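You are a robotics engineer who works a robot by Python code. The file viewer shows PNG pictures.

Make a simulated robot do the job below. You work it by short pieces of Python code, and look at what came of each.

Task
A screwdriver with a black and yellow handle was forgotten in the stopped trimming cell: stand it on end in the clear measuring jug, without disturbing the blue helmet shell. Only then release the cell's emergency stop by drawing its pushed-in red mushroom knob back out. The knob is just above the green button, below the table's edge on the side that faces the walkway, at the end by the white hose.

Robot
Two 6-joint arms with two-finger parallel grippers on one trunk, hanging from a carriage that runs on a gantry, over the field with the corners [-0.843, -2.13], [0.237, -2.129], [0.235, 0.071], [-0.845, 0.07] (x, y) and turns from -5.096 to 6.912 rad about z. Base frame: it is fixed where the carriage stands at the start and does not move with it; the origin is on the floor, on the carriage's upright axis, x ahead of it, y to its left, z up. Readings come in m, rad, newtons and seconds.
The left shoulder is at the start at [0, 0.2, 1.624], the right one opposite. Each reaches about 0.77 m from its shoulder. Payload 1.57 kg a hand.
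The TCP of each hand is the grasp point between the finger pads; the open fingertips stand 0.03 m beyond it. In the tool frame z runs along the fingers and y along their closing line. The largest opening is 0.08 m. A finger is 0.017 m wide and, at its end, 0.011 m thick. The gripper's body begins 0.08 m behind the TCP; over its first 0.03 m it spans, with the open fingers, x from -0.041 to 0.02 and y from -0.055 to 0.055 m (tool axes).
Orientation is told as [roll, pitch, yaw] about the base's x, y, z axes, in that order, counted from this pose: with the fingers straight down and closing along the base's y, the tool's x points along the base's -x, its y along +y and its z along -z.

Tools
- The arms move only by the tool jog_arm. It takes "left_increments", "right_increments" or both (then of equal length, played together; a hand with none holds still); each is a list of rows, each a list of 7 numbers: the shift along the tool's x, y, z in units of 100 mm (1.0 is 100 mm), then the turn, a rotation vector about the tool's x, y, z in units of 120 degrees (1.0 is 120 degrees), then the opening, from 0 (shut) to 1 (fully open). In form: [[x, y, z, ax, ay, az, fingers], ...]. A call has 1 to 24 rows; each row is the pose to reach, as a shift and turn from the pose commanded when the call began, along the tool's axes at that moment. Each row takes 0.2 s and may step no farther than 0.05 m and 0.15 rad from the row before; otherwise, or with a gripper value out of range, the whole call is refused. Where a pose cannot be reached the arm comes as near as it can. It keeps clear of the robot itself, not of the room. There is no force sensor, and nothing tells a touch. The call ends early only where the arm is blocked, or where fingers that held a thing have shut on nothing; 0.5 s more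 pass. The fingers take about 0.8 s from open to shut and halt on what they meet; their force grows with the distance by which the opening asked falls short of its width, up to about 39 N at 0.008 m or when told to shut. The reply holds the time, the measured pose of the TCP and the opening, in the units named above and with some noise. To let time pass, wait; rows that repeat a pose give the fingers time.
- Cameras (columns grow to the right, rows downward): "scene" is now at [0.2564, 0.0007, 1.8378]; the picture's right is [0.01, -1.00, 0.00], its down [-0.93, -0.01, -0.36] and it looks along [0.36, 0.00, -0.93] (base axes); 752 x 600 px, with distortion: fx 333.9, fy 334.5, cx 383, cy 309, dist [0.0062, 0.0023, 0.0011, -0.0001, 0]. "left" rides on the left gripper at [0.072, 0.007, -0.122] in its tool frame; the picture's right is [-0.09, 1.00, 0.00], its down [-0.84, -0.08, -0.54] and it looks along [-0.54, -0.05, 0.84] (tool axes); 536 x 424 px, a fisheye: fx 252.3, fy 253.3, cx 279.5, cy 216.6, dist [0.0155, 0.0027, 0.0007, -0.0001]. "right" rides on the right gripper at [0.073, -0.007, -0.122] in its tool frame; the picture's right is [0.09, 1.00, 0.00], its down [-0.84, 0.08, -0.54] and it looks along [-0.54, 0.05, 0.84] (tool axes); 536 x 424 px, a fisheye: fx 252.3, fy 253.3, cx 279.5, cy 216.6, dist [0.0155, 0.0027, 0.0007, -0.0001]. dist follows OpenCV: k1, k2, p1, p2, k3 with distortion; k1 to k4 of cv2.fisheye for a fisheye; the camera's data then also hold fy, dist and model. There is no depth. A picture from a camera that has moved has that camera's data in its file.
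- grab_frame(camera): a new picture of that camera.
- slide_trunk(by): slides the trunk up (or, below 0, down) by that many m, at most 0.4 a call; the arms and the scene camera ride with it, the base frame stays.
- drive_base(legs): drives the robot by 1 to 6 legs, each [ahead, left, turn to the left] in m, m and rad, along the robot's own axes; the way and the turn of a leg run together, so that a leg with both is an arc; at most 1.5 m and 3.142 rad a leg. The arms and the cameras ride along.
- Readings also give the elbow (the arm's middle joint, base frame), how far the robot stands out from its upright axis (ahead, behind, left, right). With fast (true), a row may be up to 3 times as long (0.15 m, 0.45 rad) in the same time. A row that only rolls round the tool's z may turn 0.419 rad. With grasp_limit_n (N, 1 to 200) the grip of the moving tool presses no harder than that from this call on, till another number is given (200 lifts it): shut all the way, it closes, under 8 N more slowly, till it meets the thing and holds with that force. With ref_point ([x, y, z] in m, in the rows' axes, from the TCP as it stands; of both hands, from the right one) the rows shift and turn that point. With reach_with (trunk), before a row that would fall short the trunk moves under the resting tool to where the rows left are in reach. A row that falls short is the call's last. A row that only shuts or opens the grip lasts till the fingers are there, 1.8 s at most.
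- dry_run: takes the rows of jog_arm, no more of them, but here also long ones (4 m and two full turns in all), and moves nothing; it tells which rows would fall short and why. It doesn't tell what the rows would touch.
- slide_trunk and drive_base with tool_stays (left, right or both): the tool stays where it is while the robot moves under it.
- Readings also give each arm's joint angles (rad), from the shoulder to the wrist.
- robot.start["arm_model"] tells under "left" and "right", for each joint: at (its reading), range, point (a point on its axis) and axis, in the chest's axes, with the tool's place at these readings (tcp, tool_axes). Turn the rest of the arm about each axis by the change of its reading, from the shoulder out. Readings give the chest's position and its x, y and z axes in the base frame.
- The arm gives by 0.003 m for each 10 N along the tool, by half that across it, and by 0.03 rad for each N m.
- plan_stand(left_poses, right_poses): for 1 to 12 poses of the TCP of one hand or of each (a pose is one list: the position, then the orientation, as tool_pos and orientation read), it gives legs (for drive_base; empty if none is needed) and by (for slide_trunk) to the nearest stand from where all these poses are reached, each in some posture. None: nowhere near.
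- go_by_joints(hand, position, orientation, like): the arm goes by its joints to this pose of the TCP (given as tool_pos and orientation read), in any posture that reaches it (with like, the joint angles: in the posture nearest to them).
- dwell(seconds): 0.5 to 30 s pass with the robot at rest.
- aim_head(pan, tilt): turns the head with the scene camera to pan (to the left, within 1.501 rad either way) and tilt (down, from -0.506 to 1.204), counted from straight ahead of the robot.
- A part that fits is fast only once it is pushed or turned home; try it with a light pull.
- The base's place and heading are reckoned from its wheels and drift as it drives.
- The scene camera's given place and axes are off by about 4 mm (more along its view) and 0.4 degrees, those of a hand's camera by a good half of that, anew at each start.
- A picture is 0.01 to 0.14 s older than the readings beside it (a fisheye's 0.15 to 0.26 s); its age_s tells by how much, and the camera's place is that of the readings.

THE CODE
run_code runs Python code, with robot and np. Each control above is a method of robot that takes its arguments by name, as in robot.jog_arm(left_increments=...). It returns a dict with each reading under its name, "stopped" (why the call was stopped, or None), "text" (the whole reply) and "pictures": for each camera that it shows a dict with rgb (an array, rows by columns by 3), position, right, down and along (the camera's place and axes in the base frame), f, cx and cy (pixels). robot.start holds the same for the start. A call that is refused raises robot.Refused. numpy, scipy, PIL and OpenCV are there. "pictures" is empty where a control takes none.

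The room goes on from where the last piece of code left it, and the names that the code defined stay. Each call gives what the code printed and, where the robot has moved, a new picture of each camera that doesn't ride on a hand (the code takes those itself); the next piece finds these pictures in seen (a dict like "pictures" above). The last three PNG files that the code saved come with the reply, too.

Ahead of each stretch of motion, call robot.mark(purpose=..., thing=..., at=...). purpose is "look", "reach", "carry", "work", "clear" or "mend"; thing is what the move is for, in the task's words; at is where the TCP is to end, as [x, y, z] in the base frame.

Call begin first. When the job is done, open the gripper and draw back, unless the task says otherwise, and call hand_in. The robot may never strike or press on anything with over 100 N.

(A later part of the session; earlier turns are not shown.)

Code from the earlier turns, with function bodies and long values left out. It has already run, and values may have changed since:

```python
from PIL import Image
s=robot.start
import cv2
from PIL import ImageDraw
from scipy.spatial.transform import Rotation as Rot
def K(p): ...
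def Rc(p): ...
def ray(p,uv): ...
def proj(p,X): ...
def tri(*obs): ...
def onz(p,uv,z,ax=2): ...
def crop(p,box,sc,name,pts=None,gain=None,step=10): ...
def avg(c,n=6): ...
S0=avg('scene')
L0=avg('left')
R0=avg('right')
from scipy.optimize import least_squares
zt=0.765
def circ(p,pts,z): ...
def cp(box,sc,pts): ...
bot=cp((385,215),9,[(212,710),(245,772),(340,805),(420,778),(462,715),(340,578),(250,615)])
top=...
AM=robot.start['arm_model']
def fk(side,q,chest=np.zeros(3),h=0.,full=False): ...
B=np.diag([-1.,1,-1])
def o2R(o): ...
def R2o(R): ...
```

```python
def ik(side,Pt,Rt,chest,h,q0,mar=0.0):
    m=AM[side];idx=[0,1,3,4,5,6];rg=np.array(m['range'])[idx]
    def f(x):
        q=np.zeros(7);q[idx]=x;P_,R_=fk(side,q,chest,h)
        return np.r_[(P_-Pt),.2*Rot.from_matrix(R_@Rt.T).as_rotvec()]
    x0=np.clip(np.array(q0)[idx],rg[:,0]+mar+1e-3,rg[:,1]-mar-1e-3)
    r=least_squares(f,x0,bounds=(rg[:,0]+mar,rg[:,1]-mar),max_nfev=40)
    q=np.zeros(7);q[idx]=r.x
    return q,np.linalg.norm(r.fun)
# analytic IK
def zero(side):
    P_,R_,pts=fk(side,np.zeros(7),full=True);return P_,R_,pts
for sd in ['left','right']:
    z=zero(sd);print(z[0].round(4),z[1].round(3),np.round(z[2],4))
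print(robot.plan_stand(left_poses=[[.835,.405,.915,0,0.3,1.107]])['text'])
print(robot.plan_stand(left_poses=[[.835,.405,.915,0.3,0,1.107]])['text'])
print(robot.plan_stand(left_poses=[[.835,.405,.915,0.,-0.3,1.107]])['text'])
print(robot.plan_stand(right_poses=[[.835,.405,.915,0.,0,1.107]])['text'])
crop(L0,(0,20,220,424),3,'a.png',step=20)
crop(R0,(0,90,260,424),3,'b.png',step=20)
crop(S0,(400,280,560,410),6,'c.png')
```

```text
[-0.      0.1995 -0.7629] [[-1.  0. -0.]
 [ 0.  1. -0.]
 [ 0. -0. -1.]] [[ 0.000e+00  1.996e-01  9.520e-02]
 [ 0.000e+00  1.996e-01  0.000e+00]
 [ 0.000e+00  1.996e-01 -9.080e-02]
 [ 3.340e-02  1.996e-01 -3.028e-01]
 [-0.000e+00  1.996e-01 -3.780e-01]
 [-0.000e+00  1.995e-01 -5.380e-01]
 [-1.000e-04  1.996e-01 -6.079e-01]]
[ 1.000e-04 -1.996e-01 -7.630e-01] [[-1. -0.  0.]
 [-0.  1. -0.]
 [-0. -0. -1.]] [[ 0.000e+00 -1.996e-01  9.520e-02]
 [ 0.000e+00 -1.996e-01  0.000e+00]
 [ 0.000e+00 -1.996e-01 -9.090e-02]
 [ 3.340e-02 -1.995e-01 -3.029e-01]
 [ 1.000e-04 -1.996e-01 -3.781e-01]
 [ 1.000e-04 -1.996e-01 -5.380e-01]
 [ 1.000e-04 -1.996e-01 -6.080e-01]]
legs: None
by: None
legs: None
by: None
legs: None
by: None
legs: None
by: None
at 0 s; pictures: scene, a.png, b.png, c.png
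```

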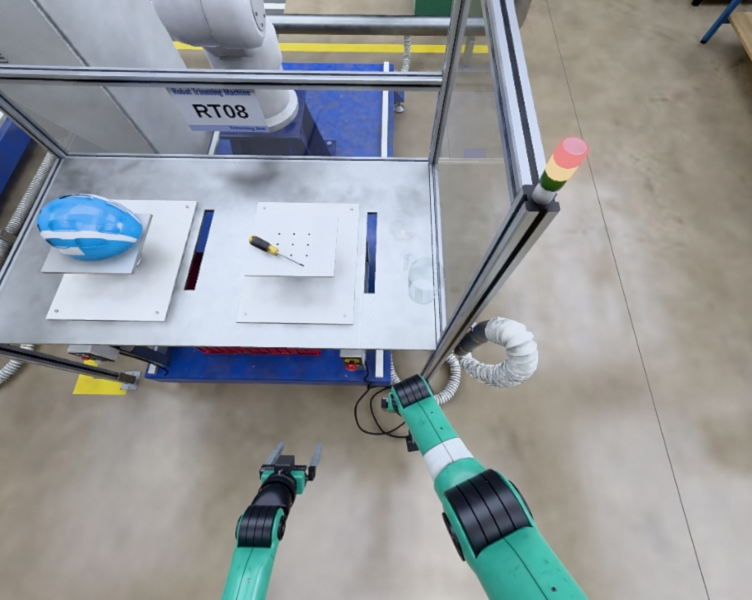

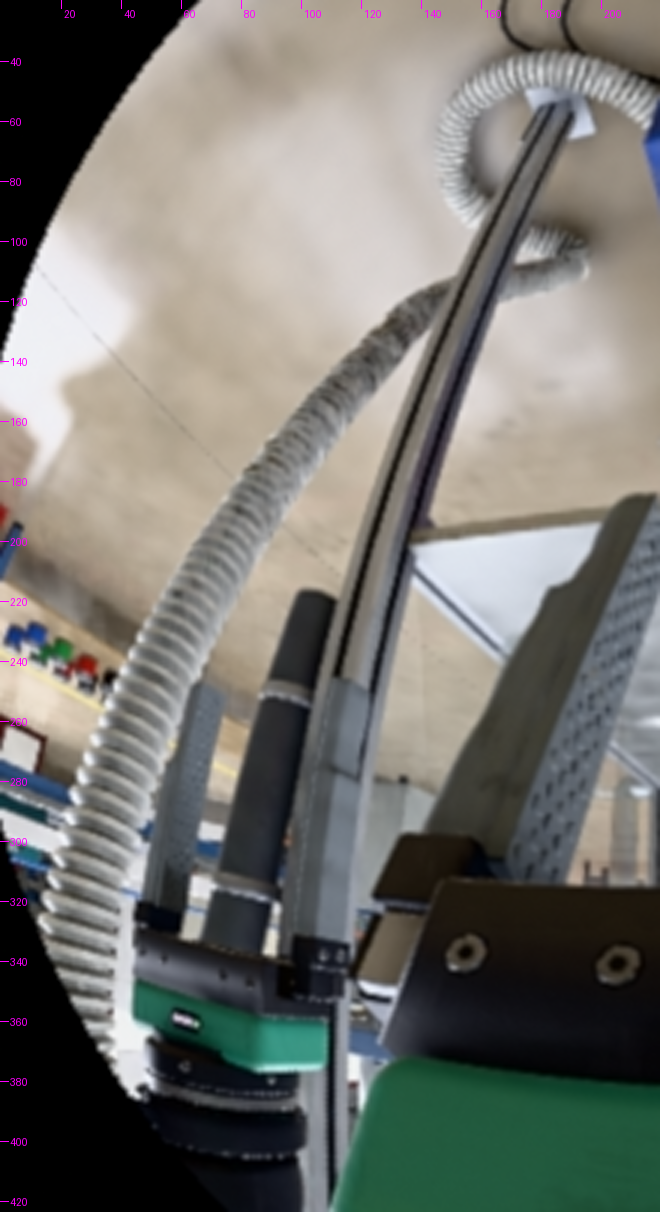

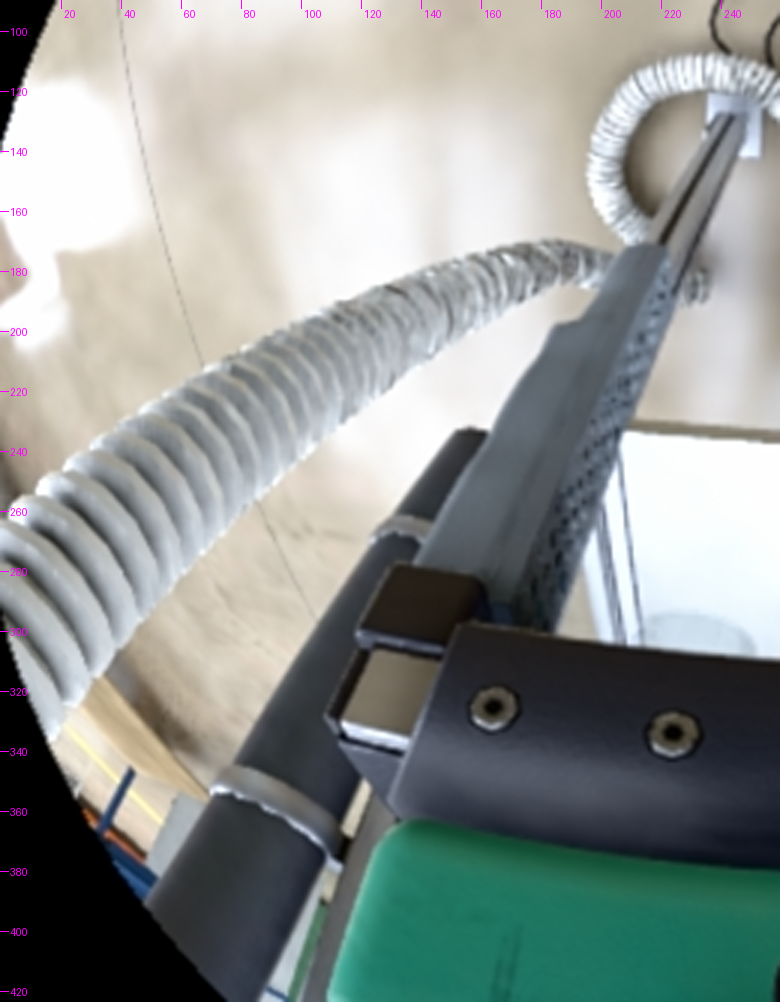

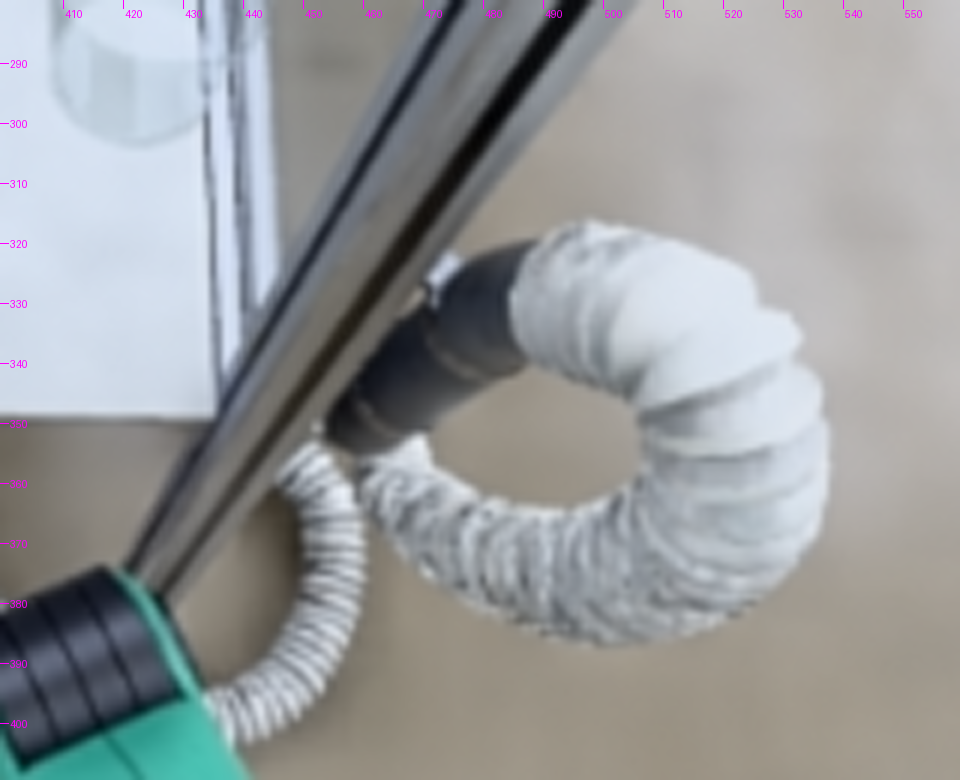

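```python
def Rz(a): return Rot.from_rotvec([0,0,a]).as_matrix()
def Ry(a): return Rot.from_rotvec([0,a,0]).as_matrix()
L1=np.hypot(.0334,.3028);A1=np.arctan2(.0334,.3028);L2=np.hypot(.0334,.2352);A2=np.arctan2(.0334,.2352);LW=.225
RG=np.array(AM['left']['range'])
def wrap(a): return (a+np.pi)%(2*np.pi)-np.pi
def aik(side,Pt,Rt,chest,h):
    sg=1 if side=='left' else -1
    H=Rz(-h);R=H@Rt;w=H@(np.array(Pt)-chest)-LW*R[:,2]-np.array([0,sg*.1996,0])
    D=np.linalg.norm(w);out=[]
    c=(D*D-L1*L1-L2*L2)/(2*L1*L2)
    if abs(c)>1: return out
    b=np.arccos(c)
    for fl in (1,-1):
        q1=np.arctan2(fl*w[1],fl*w[0]);r=fl*np.hypot(w[0],w[1])
        u=np.arctan2(r,-w[2])-np.arctan2(L2*np.sin(b),L1+L2*np.cos(b))
        q2=u-A1;q4=b+A1+A2
        M=(Rz(q1)@Ry(-(q2+q4))).T@R@B
        a,bb,cc=Rot.from_matrix(M).as_euler('ZYZ')
        for q5,q6,q7 in ((a,-bb,cc),(wrap(a+np.pi),bb,wrap(cc+np.pi))):
            q=np.array([sg*q1,q2,0,q4,sg*q5,q6,sg*q7])
            m=np.minimum(q-RG[:,0],RG[:,1]-q);m[2]=9
            out.append((m.min(),q))
    return sorted(out,key=lambda t:-t[0])
tip=np.array([.7632,.2606,.905]);end=np.array([.8557,.4462,.915])
ax=(end-tip);Ls=np.linalg.norm(ax);ax/=Ls
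def graspR(ax,a,r):
    x=-ax;z=np.array([0,0,-1.]);z=z-x*(x@z);z/=np.linalg.norm(z);y=np.cross(z,x)
    R=np.array([x,y,z]).T
    R=Rot.from_rotvec(-ax*r).as_matrix()@R
    return R@Ry(-a)   # a>0: fingers lean toward handle end
print(Ls,graspR(ax,.3,.1)[:,2])
for h in [-.5,-.7,-.9,-1.1]:
  for a in [10,15,20,25,30]:
    row=[]
    for r in [0,5,10]:
        R=graspR(ax,np.radians(a),np.radians(r));Pt=tip+ax*.17-R[:,2]*.02
        best=None
        for cz in np.arange(1.2,1.62,.002):
            for m,q in aik('left',Pt,R,np.array([.23,.065,cz]),h):
                if q[3]>.5 and q[5]<0 and abs(q[0])<1.86 and q[1]>0 and (best is None or m>best[0]): best=(m,cz,q)
        row.append('r%d m%.2f z%.3f'%(r,best[0],best[1]) if best else None)
    print(h,a,row,best[2].round(2) if best else None)
```

```text
0.2076140891172851 [ 0.23744893  0.26262067 -0.93522638]
-0.5 10 ['r0 m-0.40 z1.338', 'r5 m-0.25 z1.376', 'r10 m-0.13 z1.402'] [ 0.81  0.85  0.    0.52 -0.04 -1.09  0.83]
-0.5 15 ['r0 m-0.30 z1.364', 'r5 m-0.16 z1.396', 'r10 m-0.03 z1.420'] [ 0.77  0.8   0.    0.52 -0.14 -0.99  0.91]
-0.5 20 ['r0 m-0.20 z1.384', 'r5 m-0.06 z1.412', 'r10 m0.05 z1.432'] [ 0.74  0.75  0.    0.53 -0.24 -0.91  1.01]
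-0.5 25 ['r0 m-0.12 z1.396', 'r5 m-0.00 z1.420', 'r10 m0.13 z1.440'] [ 0.7   0.72  0.    0.51 -0.37 -0.83  1.14]
-0.5 30 ['r0 m-0.08 z1.402', 'r5 m0.04 z1.424', 'r10 m0.17 z1.442'] [ 0.67  0.69  0.    0.52 -0.51 -0.79  1.27]
-0.7 10 ['r0 m-0.28 z1.396', 'r5 m-0.15 z1.422', 'r10 m-0.04 z1.442'] [ 1.08  0.77  0.    0.52 -0.02 -1.    0.75]
-0.7 15 ['r0 m-0.18 z1.416', 'r5 m-0.05 z1.440', 'r10 m0.07 z1.458'] [ 1.04  0.72  0.    0.51 -0.12 -0.89  0.84]
-0.7 20 ['r0 m-0.09 z1.430', 'r5 m0.04 z1.452', 'r10 m0.15 z1.468'] [ 1.01  0.68  0.    0.52 -0.23 -0.81  0.95]
-0.7 25 ['r0 m-0.02 z1.440', 'r5 m0.10 z1.458', 'r10 m0.22 z1.474'] [ 0.97  0.64  0.    0.52 -0.37 -0.74  1.09]
-0.7 30 ['r0 m0.03 z1.444', 'r5 m0.15 z1.462', 'r10 m0.27 z1.476'] [ 0.93  0.61  0.    0.51 -0.53 -0.69  1.25]
-0.9 10 ['r0 m-0.20 z1.426', 'r5 m-0.10 z1.446', 'r10 m0.00 z1.462'] [ 1.36  0.72  0.    0.52  0.   -0.96  0.66]
-0.9 15 ['r0 m-0.10 z1.444', 'r5 m0.01 z1.462', 'r10 m0.13 z1.478'] [ 1.33  0.68  0.    0.51 -0.08 -0.83  0.74]
-0.9 20 ['r0 m0.00 z1.458', 'r5 m0.10 z1.474', 'r10 m0.22 z1.488'] [ 1.3   0.63  0.    0.51 -0.19 -0.74  0.85]
-0.9 25 ['r0 m0.07 z1.466', 'r5 m0.19 z1.482', 'r10 m0.30 z1.494'] [ 1.26  0.59  0.    0.51 -0.33 -0.66  1.  ]
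-0.9 30 ['r0 m0.12 z1.470', 'r5 m0.24 z1.484', 'r10 m0.36 z1.496'] [ 1.22  0.56  0.    0.51 -0.51 -0.6   1.18]
-1.1 10 ['r0 m-0.18 z1.434', 'r5 m-0.08 z1.452', 'r10 m0.01 z1.466'] [ 1.65  0.72  0.    0.51  0.04 -0.95  0.55]
-1.1 15 ['r0 m-0.06 z1.454', 'r5 m0.04 z1.470', 'r10 m0.13 z1.482'] [ 1.62  0.66  0.    0.52 -0.04 -0.83  0.62]
-1.1 20 ['r0 m0.05 z1.468', 'r5 m0.14 z1.482', 'r10 m0.25 z1.494'] [ 1.59  0.62  0.    0.51 -0.14 -0.71  0.73]
-1.1 25 ['r0 m0.12 z1.476', 'r5 m0.23 z1.490', 'r10 m0.31 z1.498'] [ 1.56  0.56  0.    0.56 -0.26 -0.64  0.85]
-1.1 30 ['r0 m0.20 z1.482', 'r5 m0.31 z1.494', 'r10 m0.34 z1.496'] [ 1.53  0.5   0.    0.64 -0.4  -0.61  0.99]
at 0 s; pictures: none, as the robot has not moved
```

```python
from scipy.spatial.transform import Slerp
ST=dict(robot.start)
def upd(r,show=True):
    global ST
    ST={**ST,**{k:v for k,v in r.items() if k!='pictures'}}
    if show: print(r['text'])
    if r['stopped']: print('STOPPED',r['stopped'])
    return r
def pose(side): return np.array(ST[side+'_tool_pos']),o2R(ST[side+'_orientation'])
def torows(side,poses):
    P0,R0_=pose(side)
    return [[*(R0_.T@(p-P0)/.1),*(Rot.from_matrix(R0_.T@R).as_rotvec()/np.radians(120)),float(np.clip(g,0,1))] for p,R,g in poses]
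def ease(n):
    t=np.arange(1,n+1)/n; return .5*t+.5*(.5-.5*np.cos(np.pi*t))
def line(P0,R0_,P1,R1,g0,g1,n=None,v=.035,w=.11):
    rv=Rot.from_matrix(R1@R0_.T).as_rotvec()
    if n is None: n=max(2,int(np.ceil(max(np.linalg.norm(P1-P0)/v,np.linalg.norm(rv)/w))))
    return [(P0+(P1-P0)*u,Rot.from_rotvec(rv*u).as_matrix()@R0_,g0+(g1-g0)*u) for u in ease(n)]
def fl(rows): return [[float(x) for x in r] for r in rows]
ps=line(*pose('right'),np.array([.2,-.2,1.0]),o2R([0,-.5,0]),1,1)
rows=fl(torows('right',ps))
print(robot.dry_run(right_increments=rows)['text'])
robot.mark(purpose='reach',thing='screwdriver (draw the idle right arm in for the drive)',at=[.2,-.2,1.0])
r=upd(robot.jog_arm(right_increments=rows))
```

```text
right hand would fall short: row 1, 2, 3, 4, 5, 6 (row 1: joint 5 at its end (1 is at the shoulder); short by 0.023 m and 0.052 rad; another posture of the arm reaches the last pose; with reach_with the robot looks for a place from which the rows are in reach)
time: 1.1
left_tool_pos: [0.2285, 0.1999, 0.999]
left_orientation: [0.0, -0.5, -0.001]
left_gripper_width: 0.08
left_joint angles: [0.0, -0.363, 0.0, 1.485, 0.0, -0.623, 0.0]
left_elbow: [-0.0785, 0.2, 1.3294]
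right_tool_pos: [0.3326, -0.0492, 0.9987]
right_orientation: [0.001, -0.001, -0.001]
right_gripper_width: 0.0801
right_joint angles: [-0.426, 0.576, 0.0, 0.374, 0.0, -0.951, 0.426]
right_elbow: [0.1761, -0.1206, 1.3879]
right hand out of reach, approached as far as the arm can: row 1 (row 1: joint 5 at its end (1 is at the shoulder); short by 0.021 m and 0.052 rad)
right joints allow a turn about the tool's z of: [2.443, -3.316]
trunk travel left (down, up): [-0.623, 0.013]
robot x, y, heading: [0.004, -0.0032, 0.002]
stands out: [0.381, 0.136, 0.263, 0.283]
chest position: [-0.0009, -0.0, 1.6243]
chest axes: [[1.0, 0.0, 0.0], [0.0, 1.0, 0.0], [0.0, 0.0, 1.0]]
head pan, tilt: [0.014, 1.201]
at 1 s; pictures: scene
```

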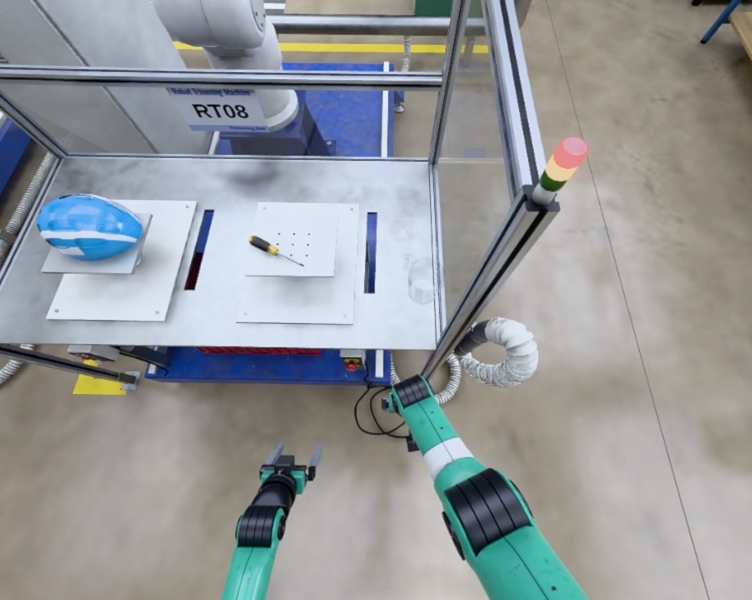

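```python
def chest():
    a=np.array(ST['chest axes']);return np.array(ST['chest position']),np.arctan2(a[0][1],a[0][0])
def jpath(side,q1,g0,g1,n=None,v=.044,w=.135,q0=None):
    q0=np.array(ST[side+'_joint angles']) if q0 is None else q0;c,h=chest()
    for n in ([n] if n else range(3,60)):
        ps=[(*fk(side,q0+(q1-q0)*u,c,h),g0+(g1-g0)*u) for u in np.r_[0,ease(n)]]
        if all(np.linalg.norm(a[0]-b[0])<v and Rot.from_matrix(a[1].T@b[1]).magnitude()<w for a,b in zip(ps,ps[1:])): break
    return ps[1:]
def go(side,ps,force=False,**kw):
    rows=fl(torows(side,ps));t=robot.dry_run(**{side+'_increments':rows})['text']
    print(len(rows),'rows; dry:',t)
    if 'would fall short: row' in t and not force: print('NOT RUN');return None
    return upd(robot.jog_arm(**{side+'_increments':rows},**kw))
ps=jpath('right',np.array([0,-.42,0,1.5,0,-.68,0]),1,1)
print(ps[-1][0])
robot.mark(purpose='reach',thing='screwdriver (draw the idle right arm in for the drive)',at=[float(x) for x in ps[-1][0]])
r=go('right',ps)
```

```text
[ 0.18537586 -0.19956262  0.98658925]
7 rows; dry: every row is in reach
time: 3.2
left_tool_pos: [0.2285, 0.1999, 0.999]
left_orientation: [0.0, -0.5, -0.001]
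left_gripper_width: 0.08
left_joint angles: [0.0, -0.363, 0.0, 1.485, 0.002, -0.623, 0.0]
left_elbow: [-0.0785, 0.2, 1.3294]
right_tool_pos: [0.1867, -0.1987, 0.9895]
right_orientation: [0.0, -0.402, -0.001]
right_gripper_width: 0.0801
right_joint angles: [-0.016, -0.426, 0.0, 1.518, -0.012, -0.691, 0.024]
right_elbow: [-0.095, -0.2013, 1.3349]
right joints allow a turn about the tool's z of: [2.967, -2.967]
trunk travel left (down, up): [-0.623, 0.013]
robot x, y, heading: [0.004, -0.0032, 0.002]
stands out: [0.285, 0.155, 0.263, 0.264]
chest position: [-0.0009, -0.0, 1.6243]
chest axes: [[1.0, 0.0, 0.0], [0.0, 1.0, 0.0], [0.0, 0.0, 1.0]]
head pan, tilt: [0.014, 1.201]
at 3 s; pictures: scene
```

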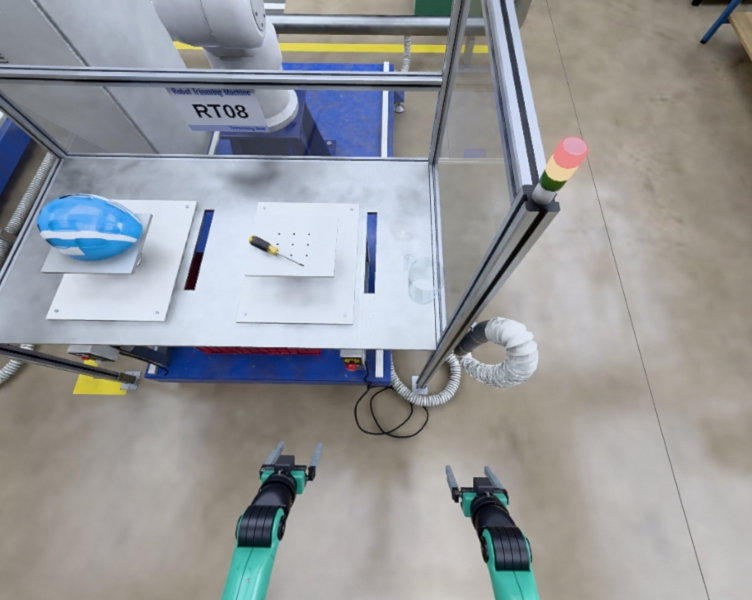

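```python
R1=avg('right')
jug=np.array([.743,-.129])
def ring(c,r,z,n=24): return [np.array([c[0]+r*np.cos(t),c[1]+r*np.sin(t),z]) for t in np.linspace(0,2*np.pi,n,endpoint=False)]
crop(R1,(0,0,536,424),2,'a.png',step=50)
pp=[proj(R1,X) for X in ring(jug,.049,.765)+ring(jug,.0595,.903)]
c=np.mean(pp,0).astype(int)
crop(R1,(c[0]-50,c[1]-50,c[0]+50,c[1]+50),9,'b.png',pts=pp,gain=(5,99.5))
```

```text
at 3 s; pictures: a.png, b.png
```

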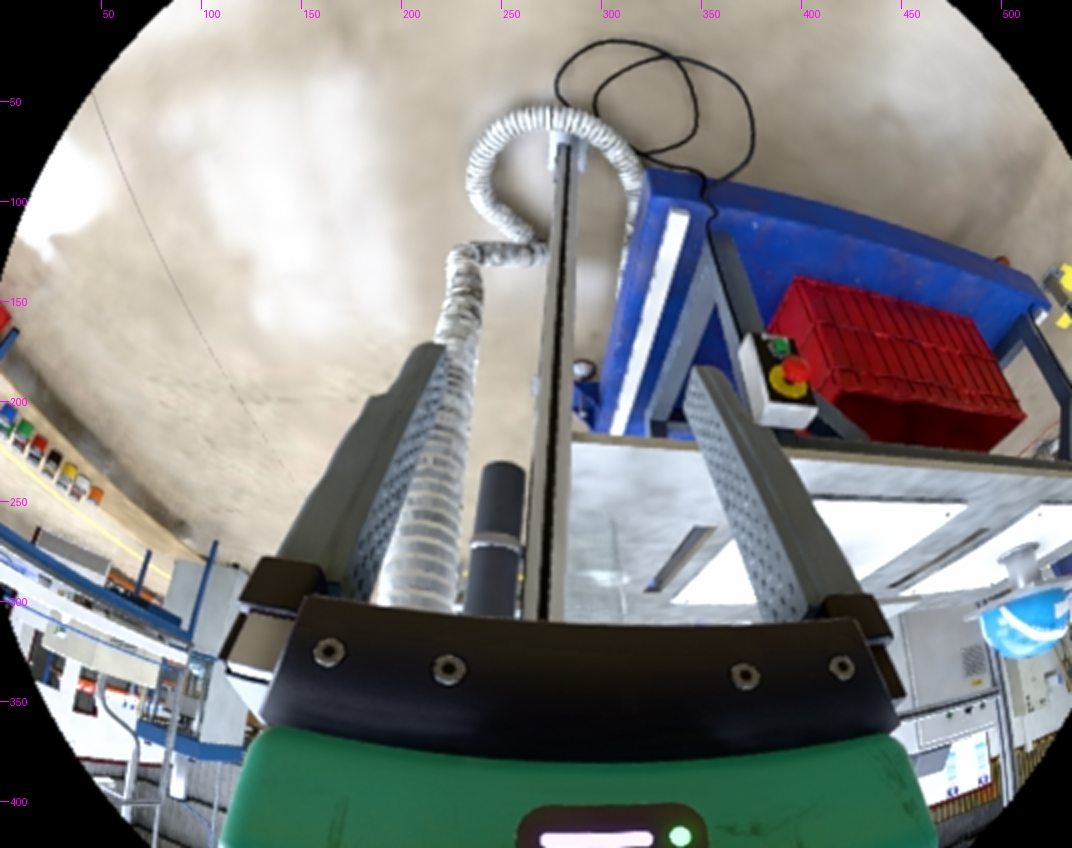

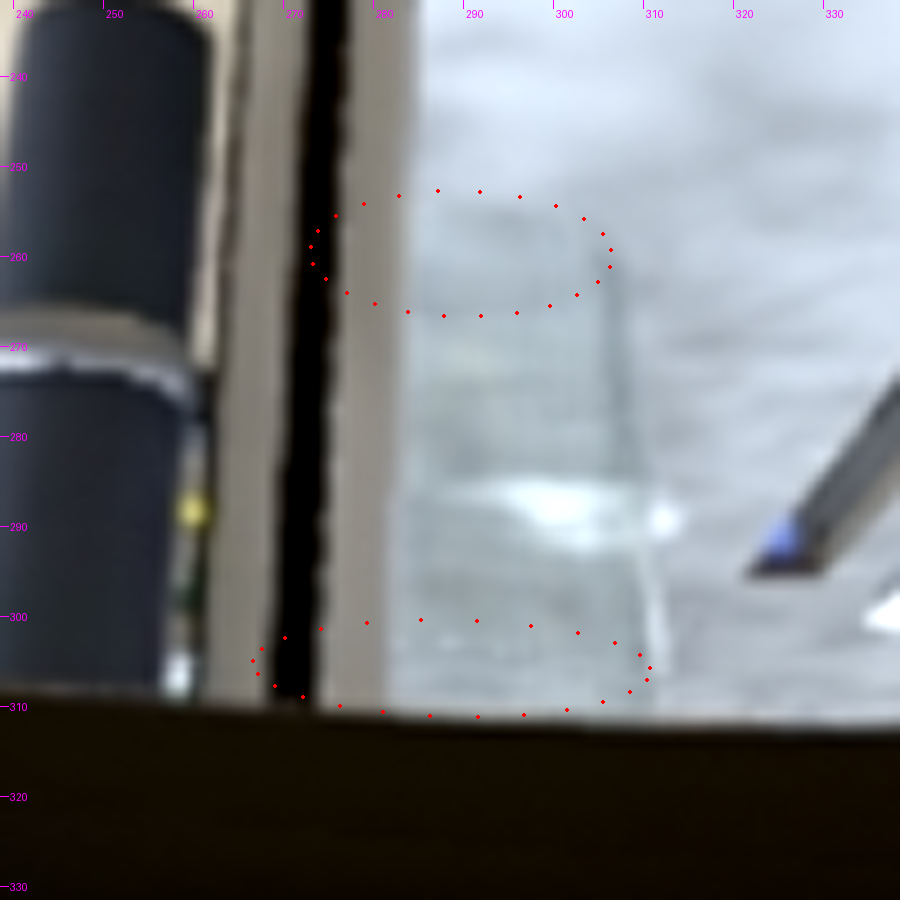

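```python
print('knob',tri((S0,(351.3,367)),(L0,(248,138)),(R1,(398,185))))
th=-1.0;d=np.array([.229,.060])
leg=Rz(-th/2)[:2,:2]@d/(np.sin(th/2)/(th/2));print(leg)
robot.mark(purpose='reach',thing='screwdriver',at=[.835,.405,.93])
r=upd(robot.drive_base(legs=[[float(leg[0]),float(leg[1]),th]]))
```

```text
knob (array([0.4938, 0.1202, 0.6565]), [array([-1. , -0.1]), array([-1.2,  0.6]), array([-0.3, -0.7])])
[0.17959084 0.16941463]
time: 6.2
left_tool_pos: [0.5196, -0.0276, 0.9985]
left_orientation: [-0.001, -0.5, -1.011]
left_gripper_width: 0.08
left_joint angles: [0.0, -0.363, 0.0, 1.485, 0.0, -0.623, 0.0]
left_elbow: [0.3548, 0.2282, 1.329]
right_tool_pos: [0.159, -0.2028, 0.9893]
right_orientation: [0.0, -0.403, -1.014]
right_gripper_width: 0.0801
right_joint angles: [-0.017, -0.426, 0.0, 1.518, -0.01, -0.688, 0.026]
right_elbow: [0.0087, 0.0335, 1.3331]
trunk travel left (down, up): [-0.623, 0.013]
robot x, y, heading: [0.2293, 0.0644, -1.015]
stands out: [0.285, 0.156, 0.263, 0.264]
chest position: [0.228, 0.0614, 1.6238]
chest axes: [[0.5295, -0.8483, -0.0001], [0.8483, 0.5295, -0.0001], [0.0001, 0.0, 1.0]]
head pan, tilt: [0.014, 1.201]
at 6 s; pictures: scene
```

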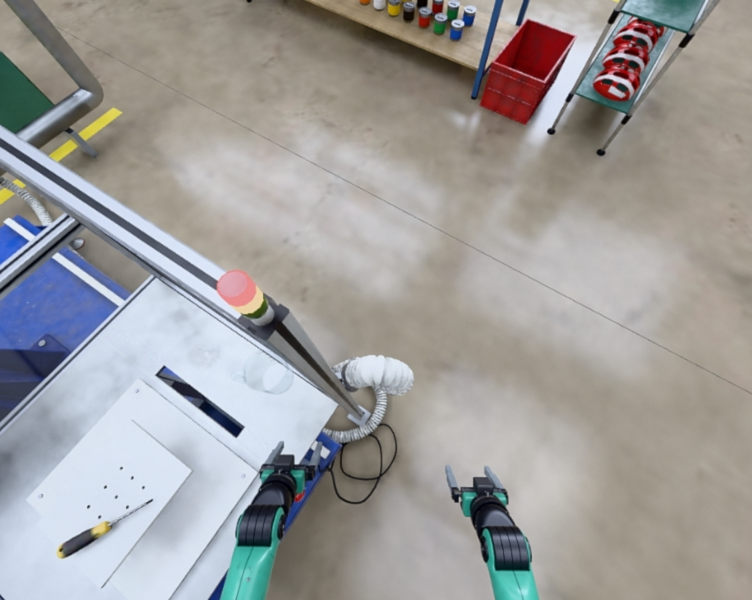

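```python
S1=avg('scene');Lf1=avg('left')
print({k:v for k,v in S1.items() if k!='rgb'})
crop(Lf1,(0,0,536,424),2,'a.png',step=50,pts=[proj(Lf1,X) for X in ring(jug,.049,.765)+ring(jug,.0595,.903)])
crop(S1,(40,440,200,590),6,'b.png',pts=[proj(S1,X) for X in [tip,end,[.8045,.349,.911],[.7331,.1663,.8983]]])
crop(S1,(215,330,315,410),10,'c.png',pts=[proj(S1,X) for X in ring(jug,.049,.765)+ring(jug,.0595,.903)],gain=(25,99.8))
print('lamp top',tri((S0,(575,146.5)),(S1,(232,284))),'hose',tri((S0,(518,338)),(S1,(378,371))))
```

```text
{'position': array([ 0.3649, -0.1561,  1.8378]), 'right': array([-8.413e-01, -5.406e-01,  1.000e-04]), 'down': array([-0.5039,  0.7841, -0.3623]), 'along': array([ 0.1958, -0.3048, -0.9321]), 'f': 333.9, 'cx': 383.0, 'cy': 309.0, 'fy': 334.5, 'dist': array([ 0.0062,  0.0023,  0.0011, -0.0001,  0.    ]), 'model': 'radial', 'age_s': 0.041}
lamp top (array([ 0.5381, -0.1907,  1.5801]), [array([-0.6, -1.3]), array([1.8, 0.3])]) hose (array([ 0.4334, -0.2461,  1.2436]), [array([0. , 0.1]), array([-0.1,  0. ])])
at 6 s; pictures: a.png, b.png, c.png
```

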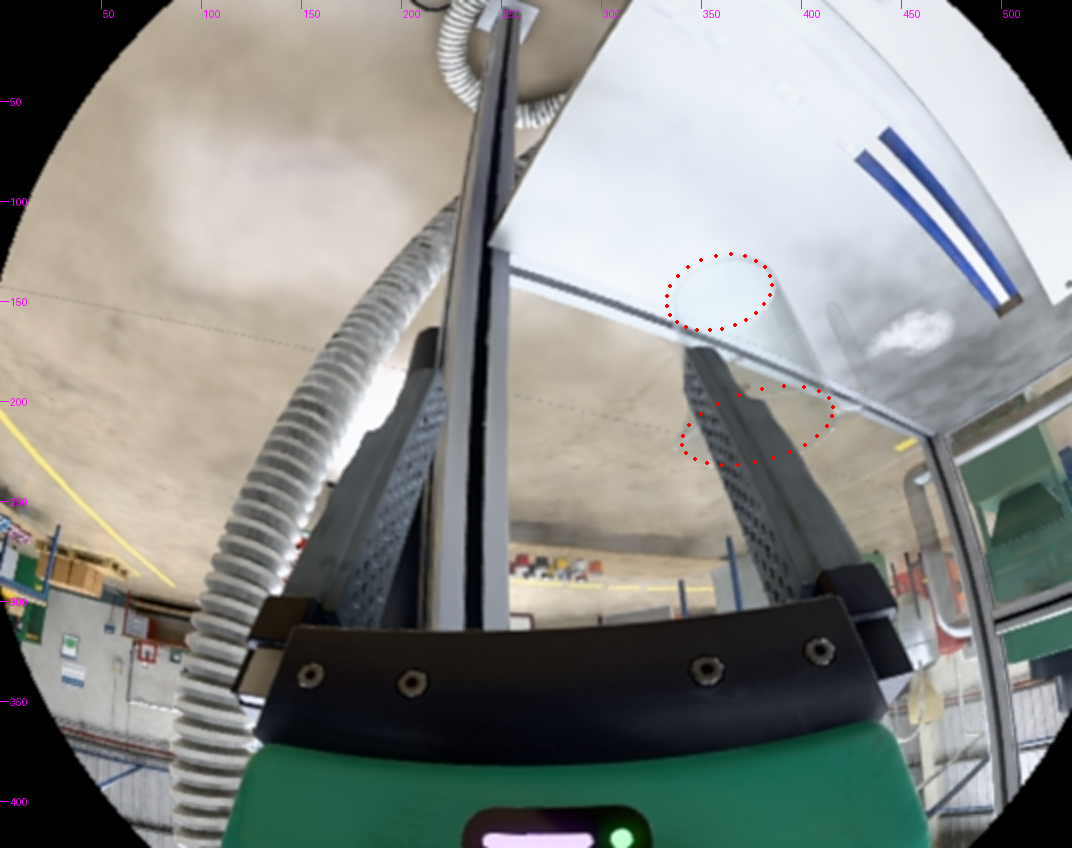

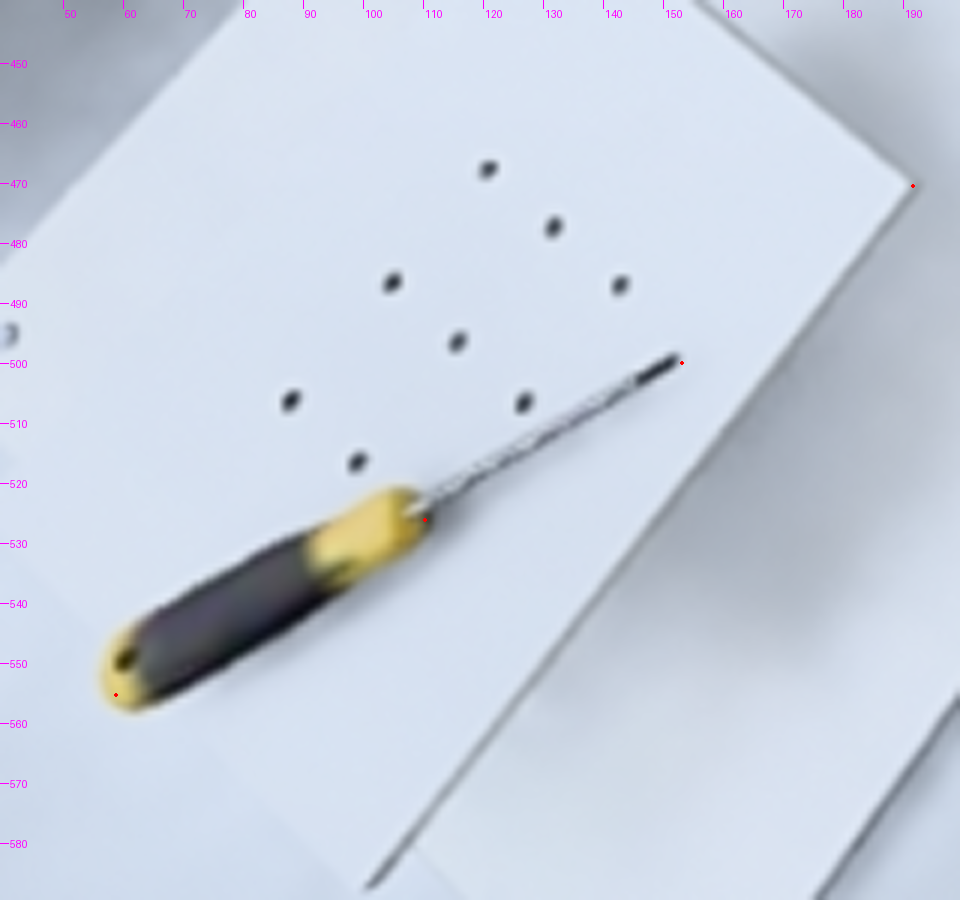

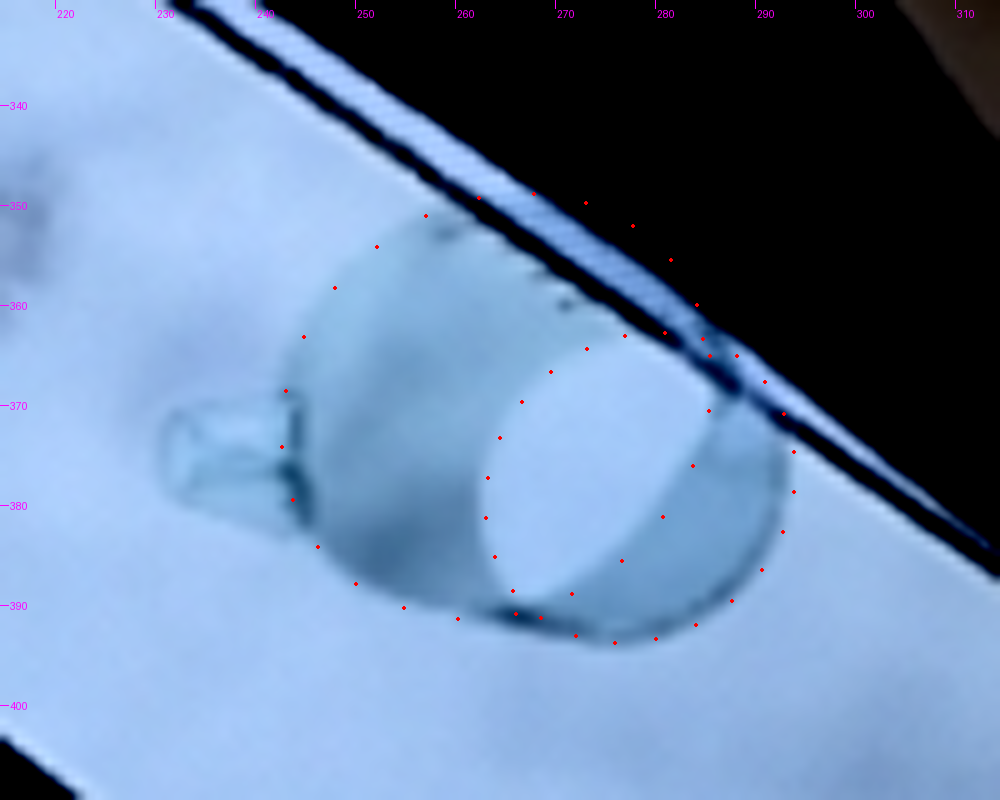

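```python
crop(Lf1,(320,115,445,245),7,'a.png',pts=[proj(Lf1,X) for X in ring(jug,.049,.765)+ring(jug,.0595,.903)],gain=(15,99.8))
print(tri((S0,(303.5,265.5)),(L0,(318,278)),(S1,(152.3,499))))
print(tri((S0,(276.5,252.7)),(L0,(348,280.7)),(S1,(108.5,524.7))))
print(tri((S0,(249,237.5)),(L0,(377,283)),(S1,(56.8,553.5))))
print('side frame', onz(Lf1,(255,127),.765), onz(Lf1,(255,139),.79), onz(Lf1,(255,132),.79))
c0,h0=chest()
for a in [12,15,18,21]:
  for r_ in [2,4,6]:
    R=graspR(ax,np.radians(a),np.radians(r_));Pt=tip+ax*.172-R[:,2]*.022
    o=[]
    for cz in [1.45,1.46,1.47,1.48,1.49]:
        sols=[(m,q) for m,q in aik('left',Pt,R,np.r_[c0[:2],cz],h0) if q[5]<0 and q[1]>0]
        o.append('%.2f: el %.2f wr %.2f'%(cz,sols[0][1][3],sols[0][1][5]) if sols else '-')
    print(a,r_,o)
for az in [-15,-25]:
  for z in [1.11,.94]:
    R=o2R([0,-np.radians(95),np.radians(az)])
    Pt=np.r_[jug,z]
    for cz in [1.47,1.42,1.37,1.32]:
        sols=aik('left',Pt,R,np.r_[c0[:2],cz],h0)
        print(az,z,cz,[q.round(2).tolist() for m,q in sols if m>0])
```

```text
(array([0.7653, 0.2608, 0.904 ]), [array([-0.6, -0.6]), array([-0.8, -0.2]), array([0.4, 0.4])])
(array([0.8083, 0.3497, 0.9097]), [array([-0.5, -0.9]), array([-0.6, -0.2]), array([0.9, 0.6])])
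(array([0.8599, 0.447 , 0.9151]), [array([-1.6, -0.8]), array([-1.8, -0.4]), array([0.5, 1.1])])
side frame [ 0.5599 -0.169   0.765 ] [ 0.5612 -0.171   0.79  ] [ 0.5556 -0.1578  0.79  ]
12 2 ['1.45: el 0.40 wr -0.99', '-', '-', '-', '-']
12 4 ['1.45: el 0.54 wr -1.04', '-', '-', '-', '-']
12 6 ['1.45: el 0.62 wr -1.06', '1.46: el 0.48 wr -0.96', '-', '-', '-']
15 2 ['1.45: el 0.59 wr -1.04', '1.46: el 0.42 wr -0.94', '-', '-', '-']
15 4 ['1.45: el 0.67 wr -1.06', '1.46: el 0.55 wr -0.98', '-', '-', '-']
15 6 ['1.45: el 0.73 wr -1.06', '1.46: el 0.63 wr -0.99', '1.47: el 0.48 wr -0.89', '-', '-']
18 2 ['1.45: el 0.69 wr -1.05', '1.46: el 0.57 wr -0.97', '1.47: el 0.37 wr -0.85', '-', '-']
18 4 ['1.45: el 0.75 wr -1.05', '1.46: el 0.66 wr -0.98', '1.47: el 0.52 wr -0.90', '-', '-']
18 6 ['1.45: el 0.81 wr -1.05', '1.46: el 0.72 wr -0.99', '1.47: el 0.61 wr -0.91', '1.48: el 0.44 wr -0.80', '-']
21 2 ['1.45: el 0.76 wr -1.04', '1.46: el 0.66 wr -0.97', '1.47: el 0.53 wr -0.89', '-', '-']
21 4 ['1.45: el 0.82 wr -1.04', '1.46: el 0.73 wr -0.98', '1.47: el 0.62 wr -0.90', '1.48: el 0.45 wr -0.80', '-']
21 6 ['1.45: el 0.86 wr -1.03', '1.46: el 0.78 wr -0.97', '1.47: el 0.69 wr -0.90', '1.48: el 0.56 wr -0.82', '-']
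-15 1.11 1.47 [[-0.06, 0.04, 0.0, 1.33, 1.28, 0.86, -1.23], [-0.06, 0.04, 0.0, 1.33, -1.86, -0.86, 1.91]]
-15 1.11 1.42 [[-0.06, 0.0, 0.0, 1.59, 1.48, 0.81, -1.53], [-0.06, 0.0, 0.0, 1.59, -1.67, -0.81, 1.62]]
-15 1.11 1.37 [[-0.06, 0.0, 0.0, 1.81, 1.68, 0.81, -1.82], [-0.06, 0.0, 0.0, 1.81, -1.46, -0.81, 1.32]]
-15 1.11 1.32 [[-0.06, 0.04, 0.0, 1.98, 1.86, 0.86, -2.09], [-0.06, 0.04, 0.0, 1.98, -1.28, -0.86, 1.05]]
-15 0.94 1.47 []
-15 0.94 1.42 []
-15 0.94 1.37 [[-0.06, 0.21, 0.0, 0.76, 1.01, 1.03, -0.77]]
-15 0.94 1.32 [[-0.06, 0.07, 0.0, 1.2, 1.2, 0.89, -1.11], [-0.06, 0.07, 0.0, 1.2, -1.94, -0.89, 2.03]]
-25 1.11 1.47 [[0.06, -0.04, 0.0, 1.43, 1.11, 0.58, -1.09], [0.06, -0.04, 0.0, 1.43, -2.03, -0.58, 2.05]]
-25 1.11 1.42 [[0.06, -0.08, 0.0, 1.68, 1.46, 0.52, -1.49], [0.06, -0.08, 0.0, 1.68, -1.69, -0.52, 1.65]]
-25 1.11 1.37 [[0.06, -0.08, 0.0, 1.89, 1.82, 0.53, -1.91], [0.06, -0.08, 0.0, 1.89, -1.32, -0.53, 1.23]]
-25 1.11 1.32 [[0.06, -0.04, 0.0, 2.07, 2.12, 0.62, -2.27], [0.06, -0.04, 0.0, 2.07, -1.02, -0.62, 0.87]]
-25 0.94 1.47 []
-25 0.94 1.42 []
-25 0.94 1.37 [[0.06, 0.1, 0.0, 0.92, 0.75, 0.81, -0.62], [0.06, 0.1, 0.0, 0.92, -2.39, -0.81, 2.52]]
-25 0.94 1.32 [[0.06, -0.01, 0.0, 1.31, 1.0, 0.63, -0.94], [0.06, -0.01, 0.0, 1.31, -2.15, -0.63, 2.2]]
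at 6 s; pictures: a.png
```

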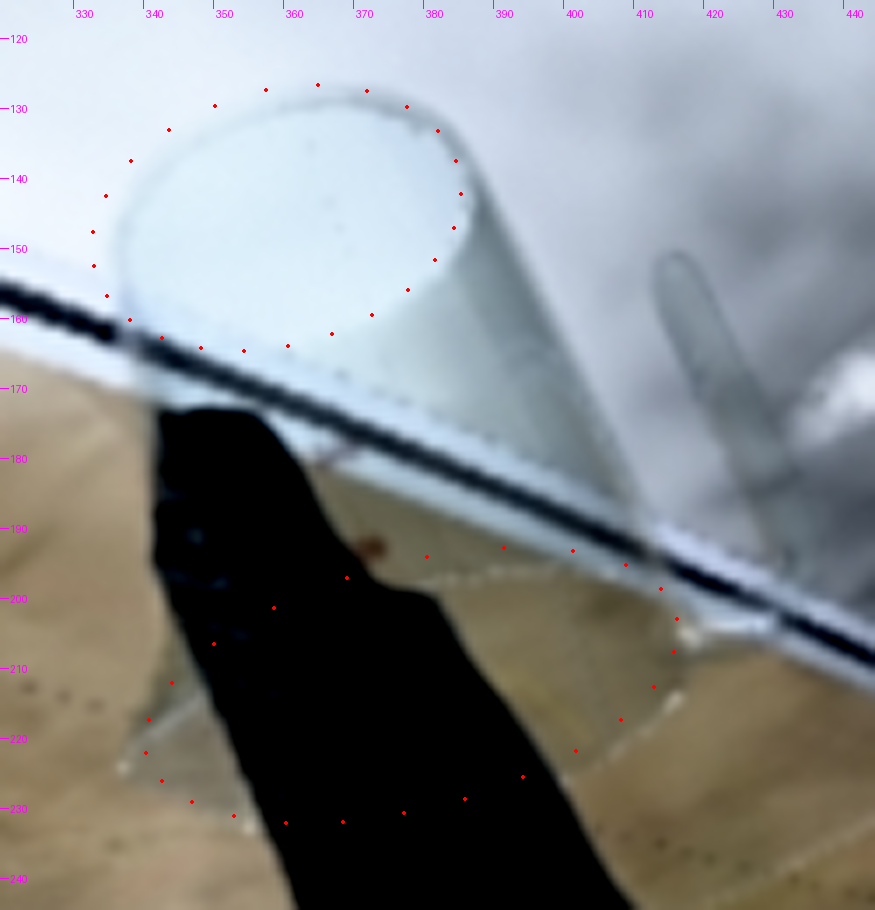

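```python
tip=np.array([.7653,.2608,.904]);end=np.array([.8599,.447,.915]);ax=(end-tip);Ls=np.linalg.norm(ax);ax/=Ls
jug=np.array([.745,-.128])
Rg=graspR(ax,np.radians(17),np.radians(5));Pg=tip+ax*.172-Rg[:,2]*.022
m,qg=[(m,q) for m,q in aik('left',Pg,Rg,np.r_[c0[:2],1.468],h0) if q[5]<0 and q[1]>0][0]
print(Pg,qg,m)
ps=jpath('left',qg,1,.75)
for p,R,g in ps: print(p.round(3),(p+R[:,2]*.03).round(3),(p+R@[.072,.007,-.122]).round(3))
print(robot.dry_run(left_increments=fl(torows('left',ps)))['text'])
```

```text
[0.83805609 0.40805313 0.93363779] [ 1.44779222  0.69907297  0.          0.51472815 -0.18824054 -0.89260418
  0.77107021] 0.0673258214542527
[ 0.531 -0.028  0.997] [ 0.539 -0.04   0.971] [0.467 0.075 1.07 ]
[ 0.546 -0.029  0.995] [ 0.554 -0.04   0.968] [0.476 0.07  1.069]
[ 0.564 -0.028  0.993] [ 0.573 -0.039  0.966] [0.488 0.065 1.067]
[ 0.585 -0.026  0.991] [ 0.595 -0.036  0.964] [0.502 0.06  1.067]
[ 0.609 -0.021  0.99 ] [ 0.62  -0.03   0.963] [0.519 0.056 1.066]
[ 0.636 -0.014  0.99 ] [ 0.647 -0.021  0.963] [0.538 0.054 1.067]
[ 0.664 -0.002  0.99 ] [ 0.675 -0.008  0.963] [0.56  0.055 1.069]
[0.693 0.014 0.992] [0.704 0.009 0.965] [0.584 0.058 1.072]
[0.722 0.034 0.995] [0.734 0.031 0.968] [0.609 0.065 1.076]
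[0.749 0.059 0.999] [0.761 0.057 0.972] [0.635 0.076 1.081]
[0.775 0.089 1.005] [0.787 0.088 0.978] [0.66  0.091 1.088]
[0.798 0.122 1.012] [0.809 0.122 0.985] [0.684 0.11  1.096]
[0.816 0.157 1.02 ] [0.828 0.159 0.993] [0.706 0.132 1.105]
[0.831 0.194 1.029] [0.842 0.197 1.001] [0.725 0.156 1.115]
[0.841 0.232 1.039] [0.851 0.236 1.011] [0.74  0.182 1.125]
[0.847 0.268 1.048] [0.857 0.274 1.02 ] [0.753 0.208 1.135]
[0.85  0.303 1.058] [0.859 0.309 1.03 ] [0.762 0.234 1.145]
[0.849 0.335 1.067] [0.858 0.342 1.039] [0.768 0.259 1.155]
[0.846 0.363 1.075] [0.854 0.371 1.047] [0.772 0.281 1.164]
[0.842 0.388 1.083] [0.85  0.395 1.055] [0.774 0.301 1.172]
[0.838 0.408 1.089] [0.845 0.416 1.061] [0.775 0.317 1.178]
every row is in reach
at 6 s; pictures: scene
```

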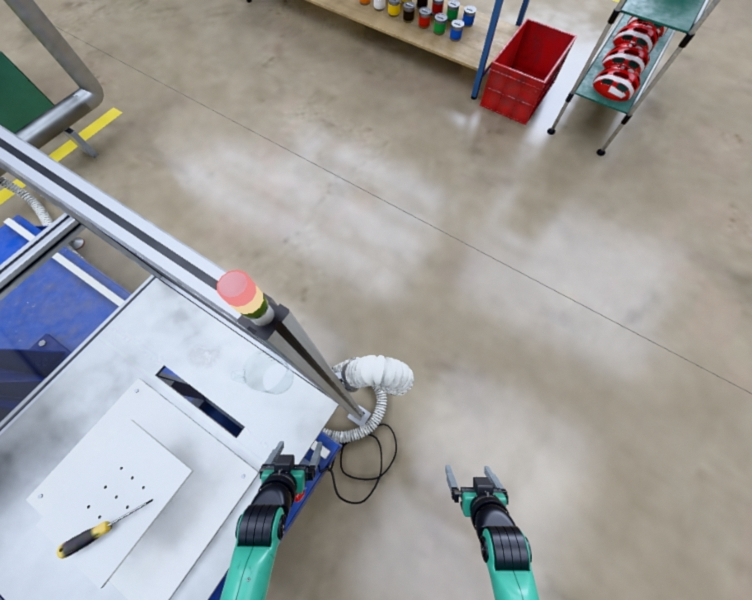

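```python
robot.mark(purpose='reach',thing='screwdriver',at=[float(x) for x in Pg])
r=go('left',ps)
Lf2=avg('left')
crop(Lf2,(0,0,536,424),2,'a.png',step=50,pts=[proj(Lf2,X) for X in [tip,end,tip+ax*.172]])
```

```text
21 rows; dry: every row is in reach
time: 11.1
left_tool_pos: [0.8402, 0.4081, 1.0916]
left_orientation: [-0.096, -0.349, 1.122]
left_gripper_width: 0.0592
left_joint angles: [1.449, 0.684, 0.0, 0.552, -0.18, -0.911, 0.759]
left_elbow: [0.5946, 0.2543, 1.4087]
right_tool_pos: [0.1592, -0.2029, 0.9893]
right_orientation: [0.0, -0.403, -1.014]
right_gripper_width: 0.0801
right_joint angles: [-0.017, -0.426, 0.0, 1.518, -0.01, -0.688, 0.026]
right_elbow: [0.0087, 0.0335, 1.3331]
left joints allow a turn about the tool's z of: [3.665, -2.094]
trunk travel left (down, up): [-0.623, 0.013]
robot x, y, heading: [0.2294, 0.0644, -1.015]
stands out: [0.285, 0.156, 0.738, 0.264]
chest position: [0.2282, 0.0614, 1.6238]
chest axes: [[0.5294, -0.8484, 0.0], [0.8484, 0.5294, 0.0], [0.0, 0.0, 1.0]]
head pan, tilt: [0.014, 1.201]
at 11 s; pictures: scene, a.png
```

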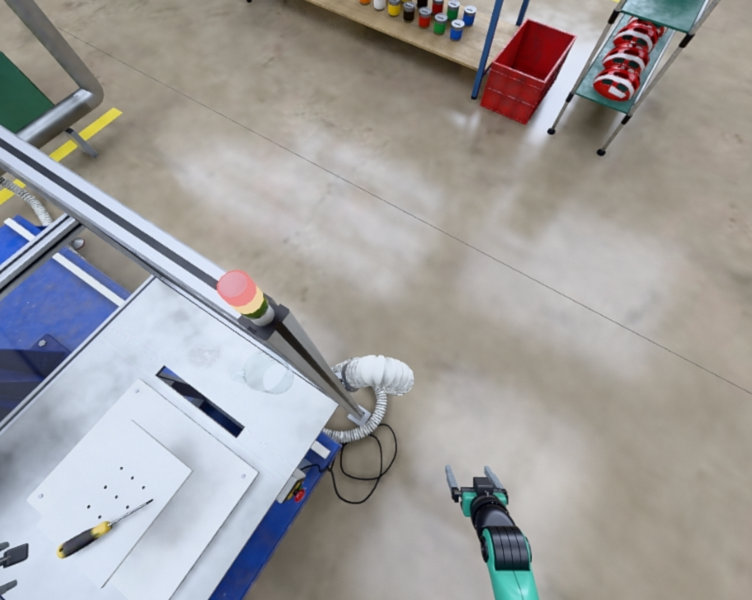

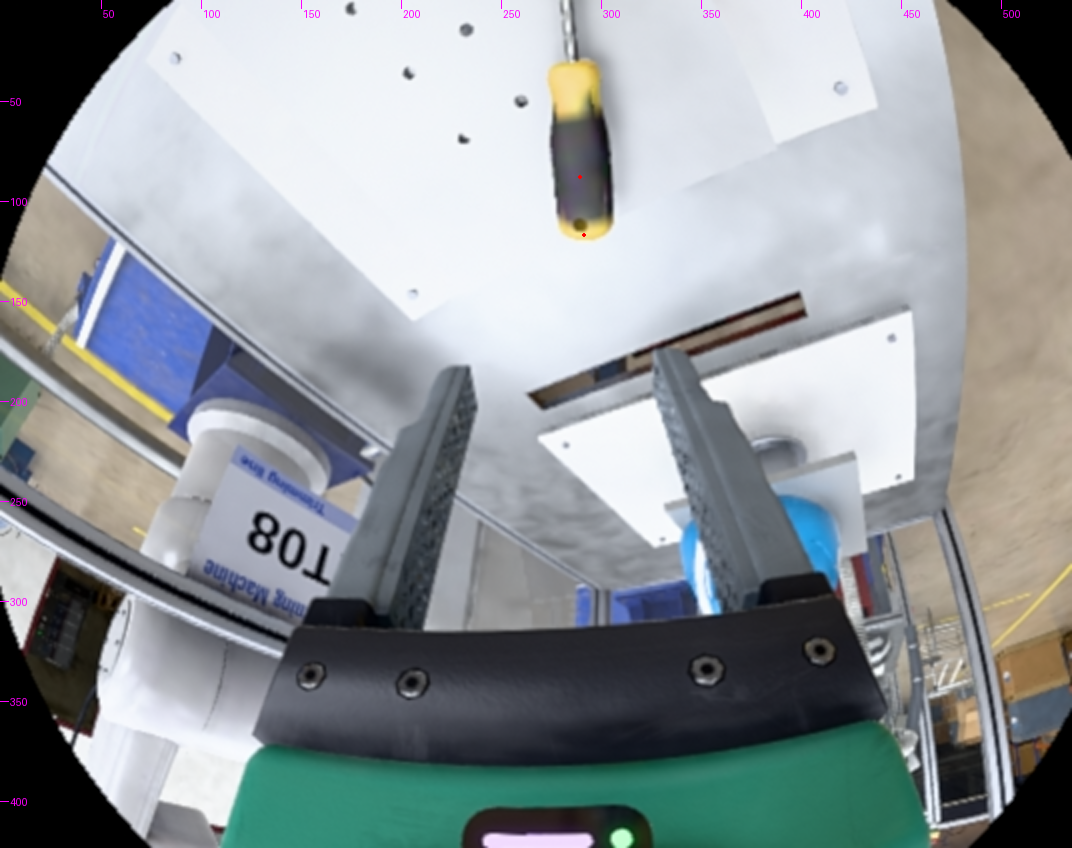

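```python
S2=avg('scene')
r=upd(robot.slide_trunk(by=-.12))
Lf3=avg('left')
crop(Lf2,(160,0,340,140),6,'a.png')
crop(Lf3,(90,0,380,230),4,'b.png',pts=[proj(Lf3,X) for X in [tip,end,tip+ax*.172]])
```

```text
time: 13.2
left_tool_pos: [0.8407, 0.4077, 0.9721]
left_orientation: [-0.096, -0.349, 1.122]
left_gripper_width: 0.0592
left_joint angles: [1.449, 0.686, 0.0, 0.546, -0.182, -0.908, 0.759]
left_elbow: [0.5949, 0.2577, 1.2896]
right_tool_pos: [0.1596, -0.2005, 0.8696]
right_orientation: [0.002, -0.402, -1.014]
right_gripper_width: 0.0801
right_joint angles: [-0.019, -0.428, 0.0, 1.517, -0.012, -0.686, 0.028]
right_elbow: [0.0088, 0.0347, 1.2116]
trunk travel left (down, up): [-0.503, 0.133]
robot x, y, heading: [0.2294, 0.0644, -1.015]
stands out: [0.285, 0.156, 0.738, 0.264]
chest position: [0.2289, 0.061, 1.505]
chest axes: [[0.5294, -0.8484, 0.0], [0.8484, 0.5294, 0.0], [0.0, 0.0, 1.0]]
head pan, tilt: [0.014, 1.201]
at 13 s; pictures: scene, a.png, b.png
```

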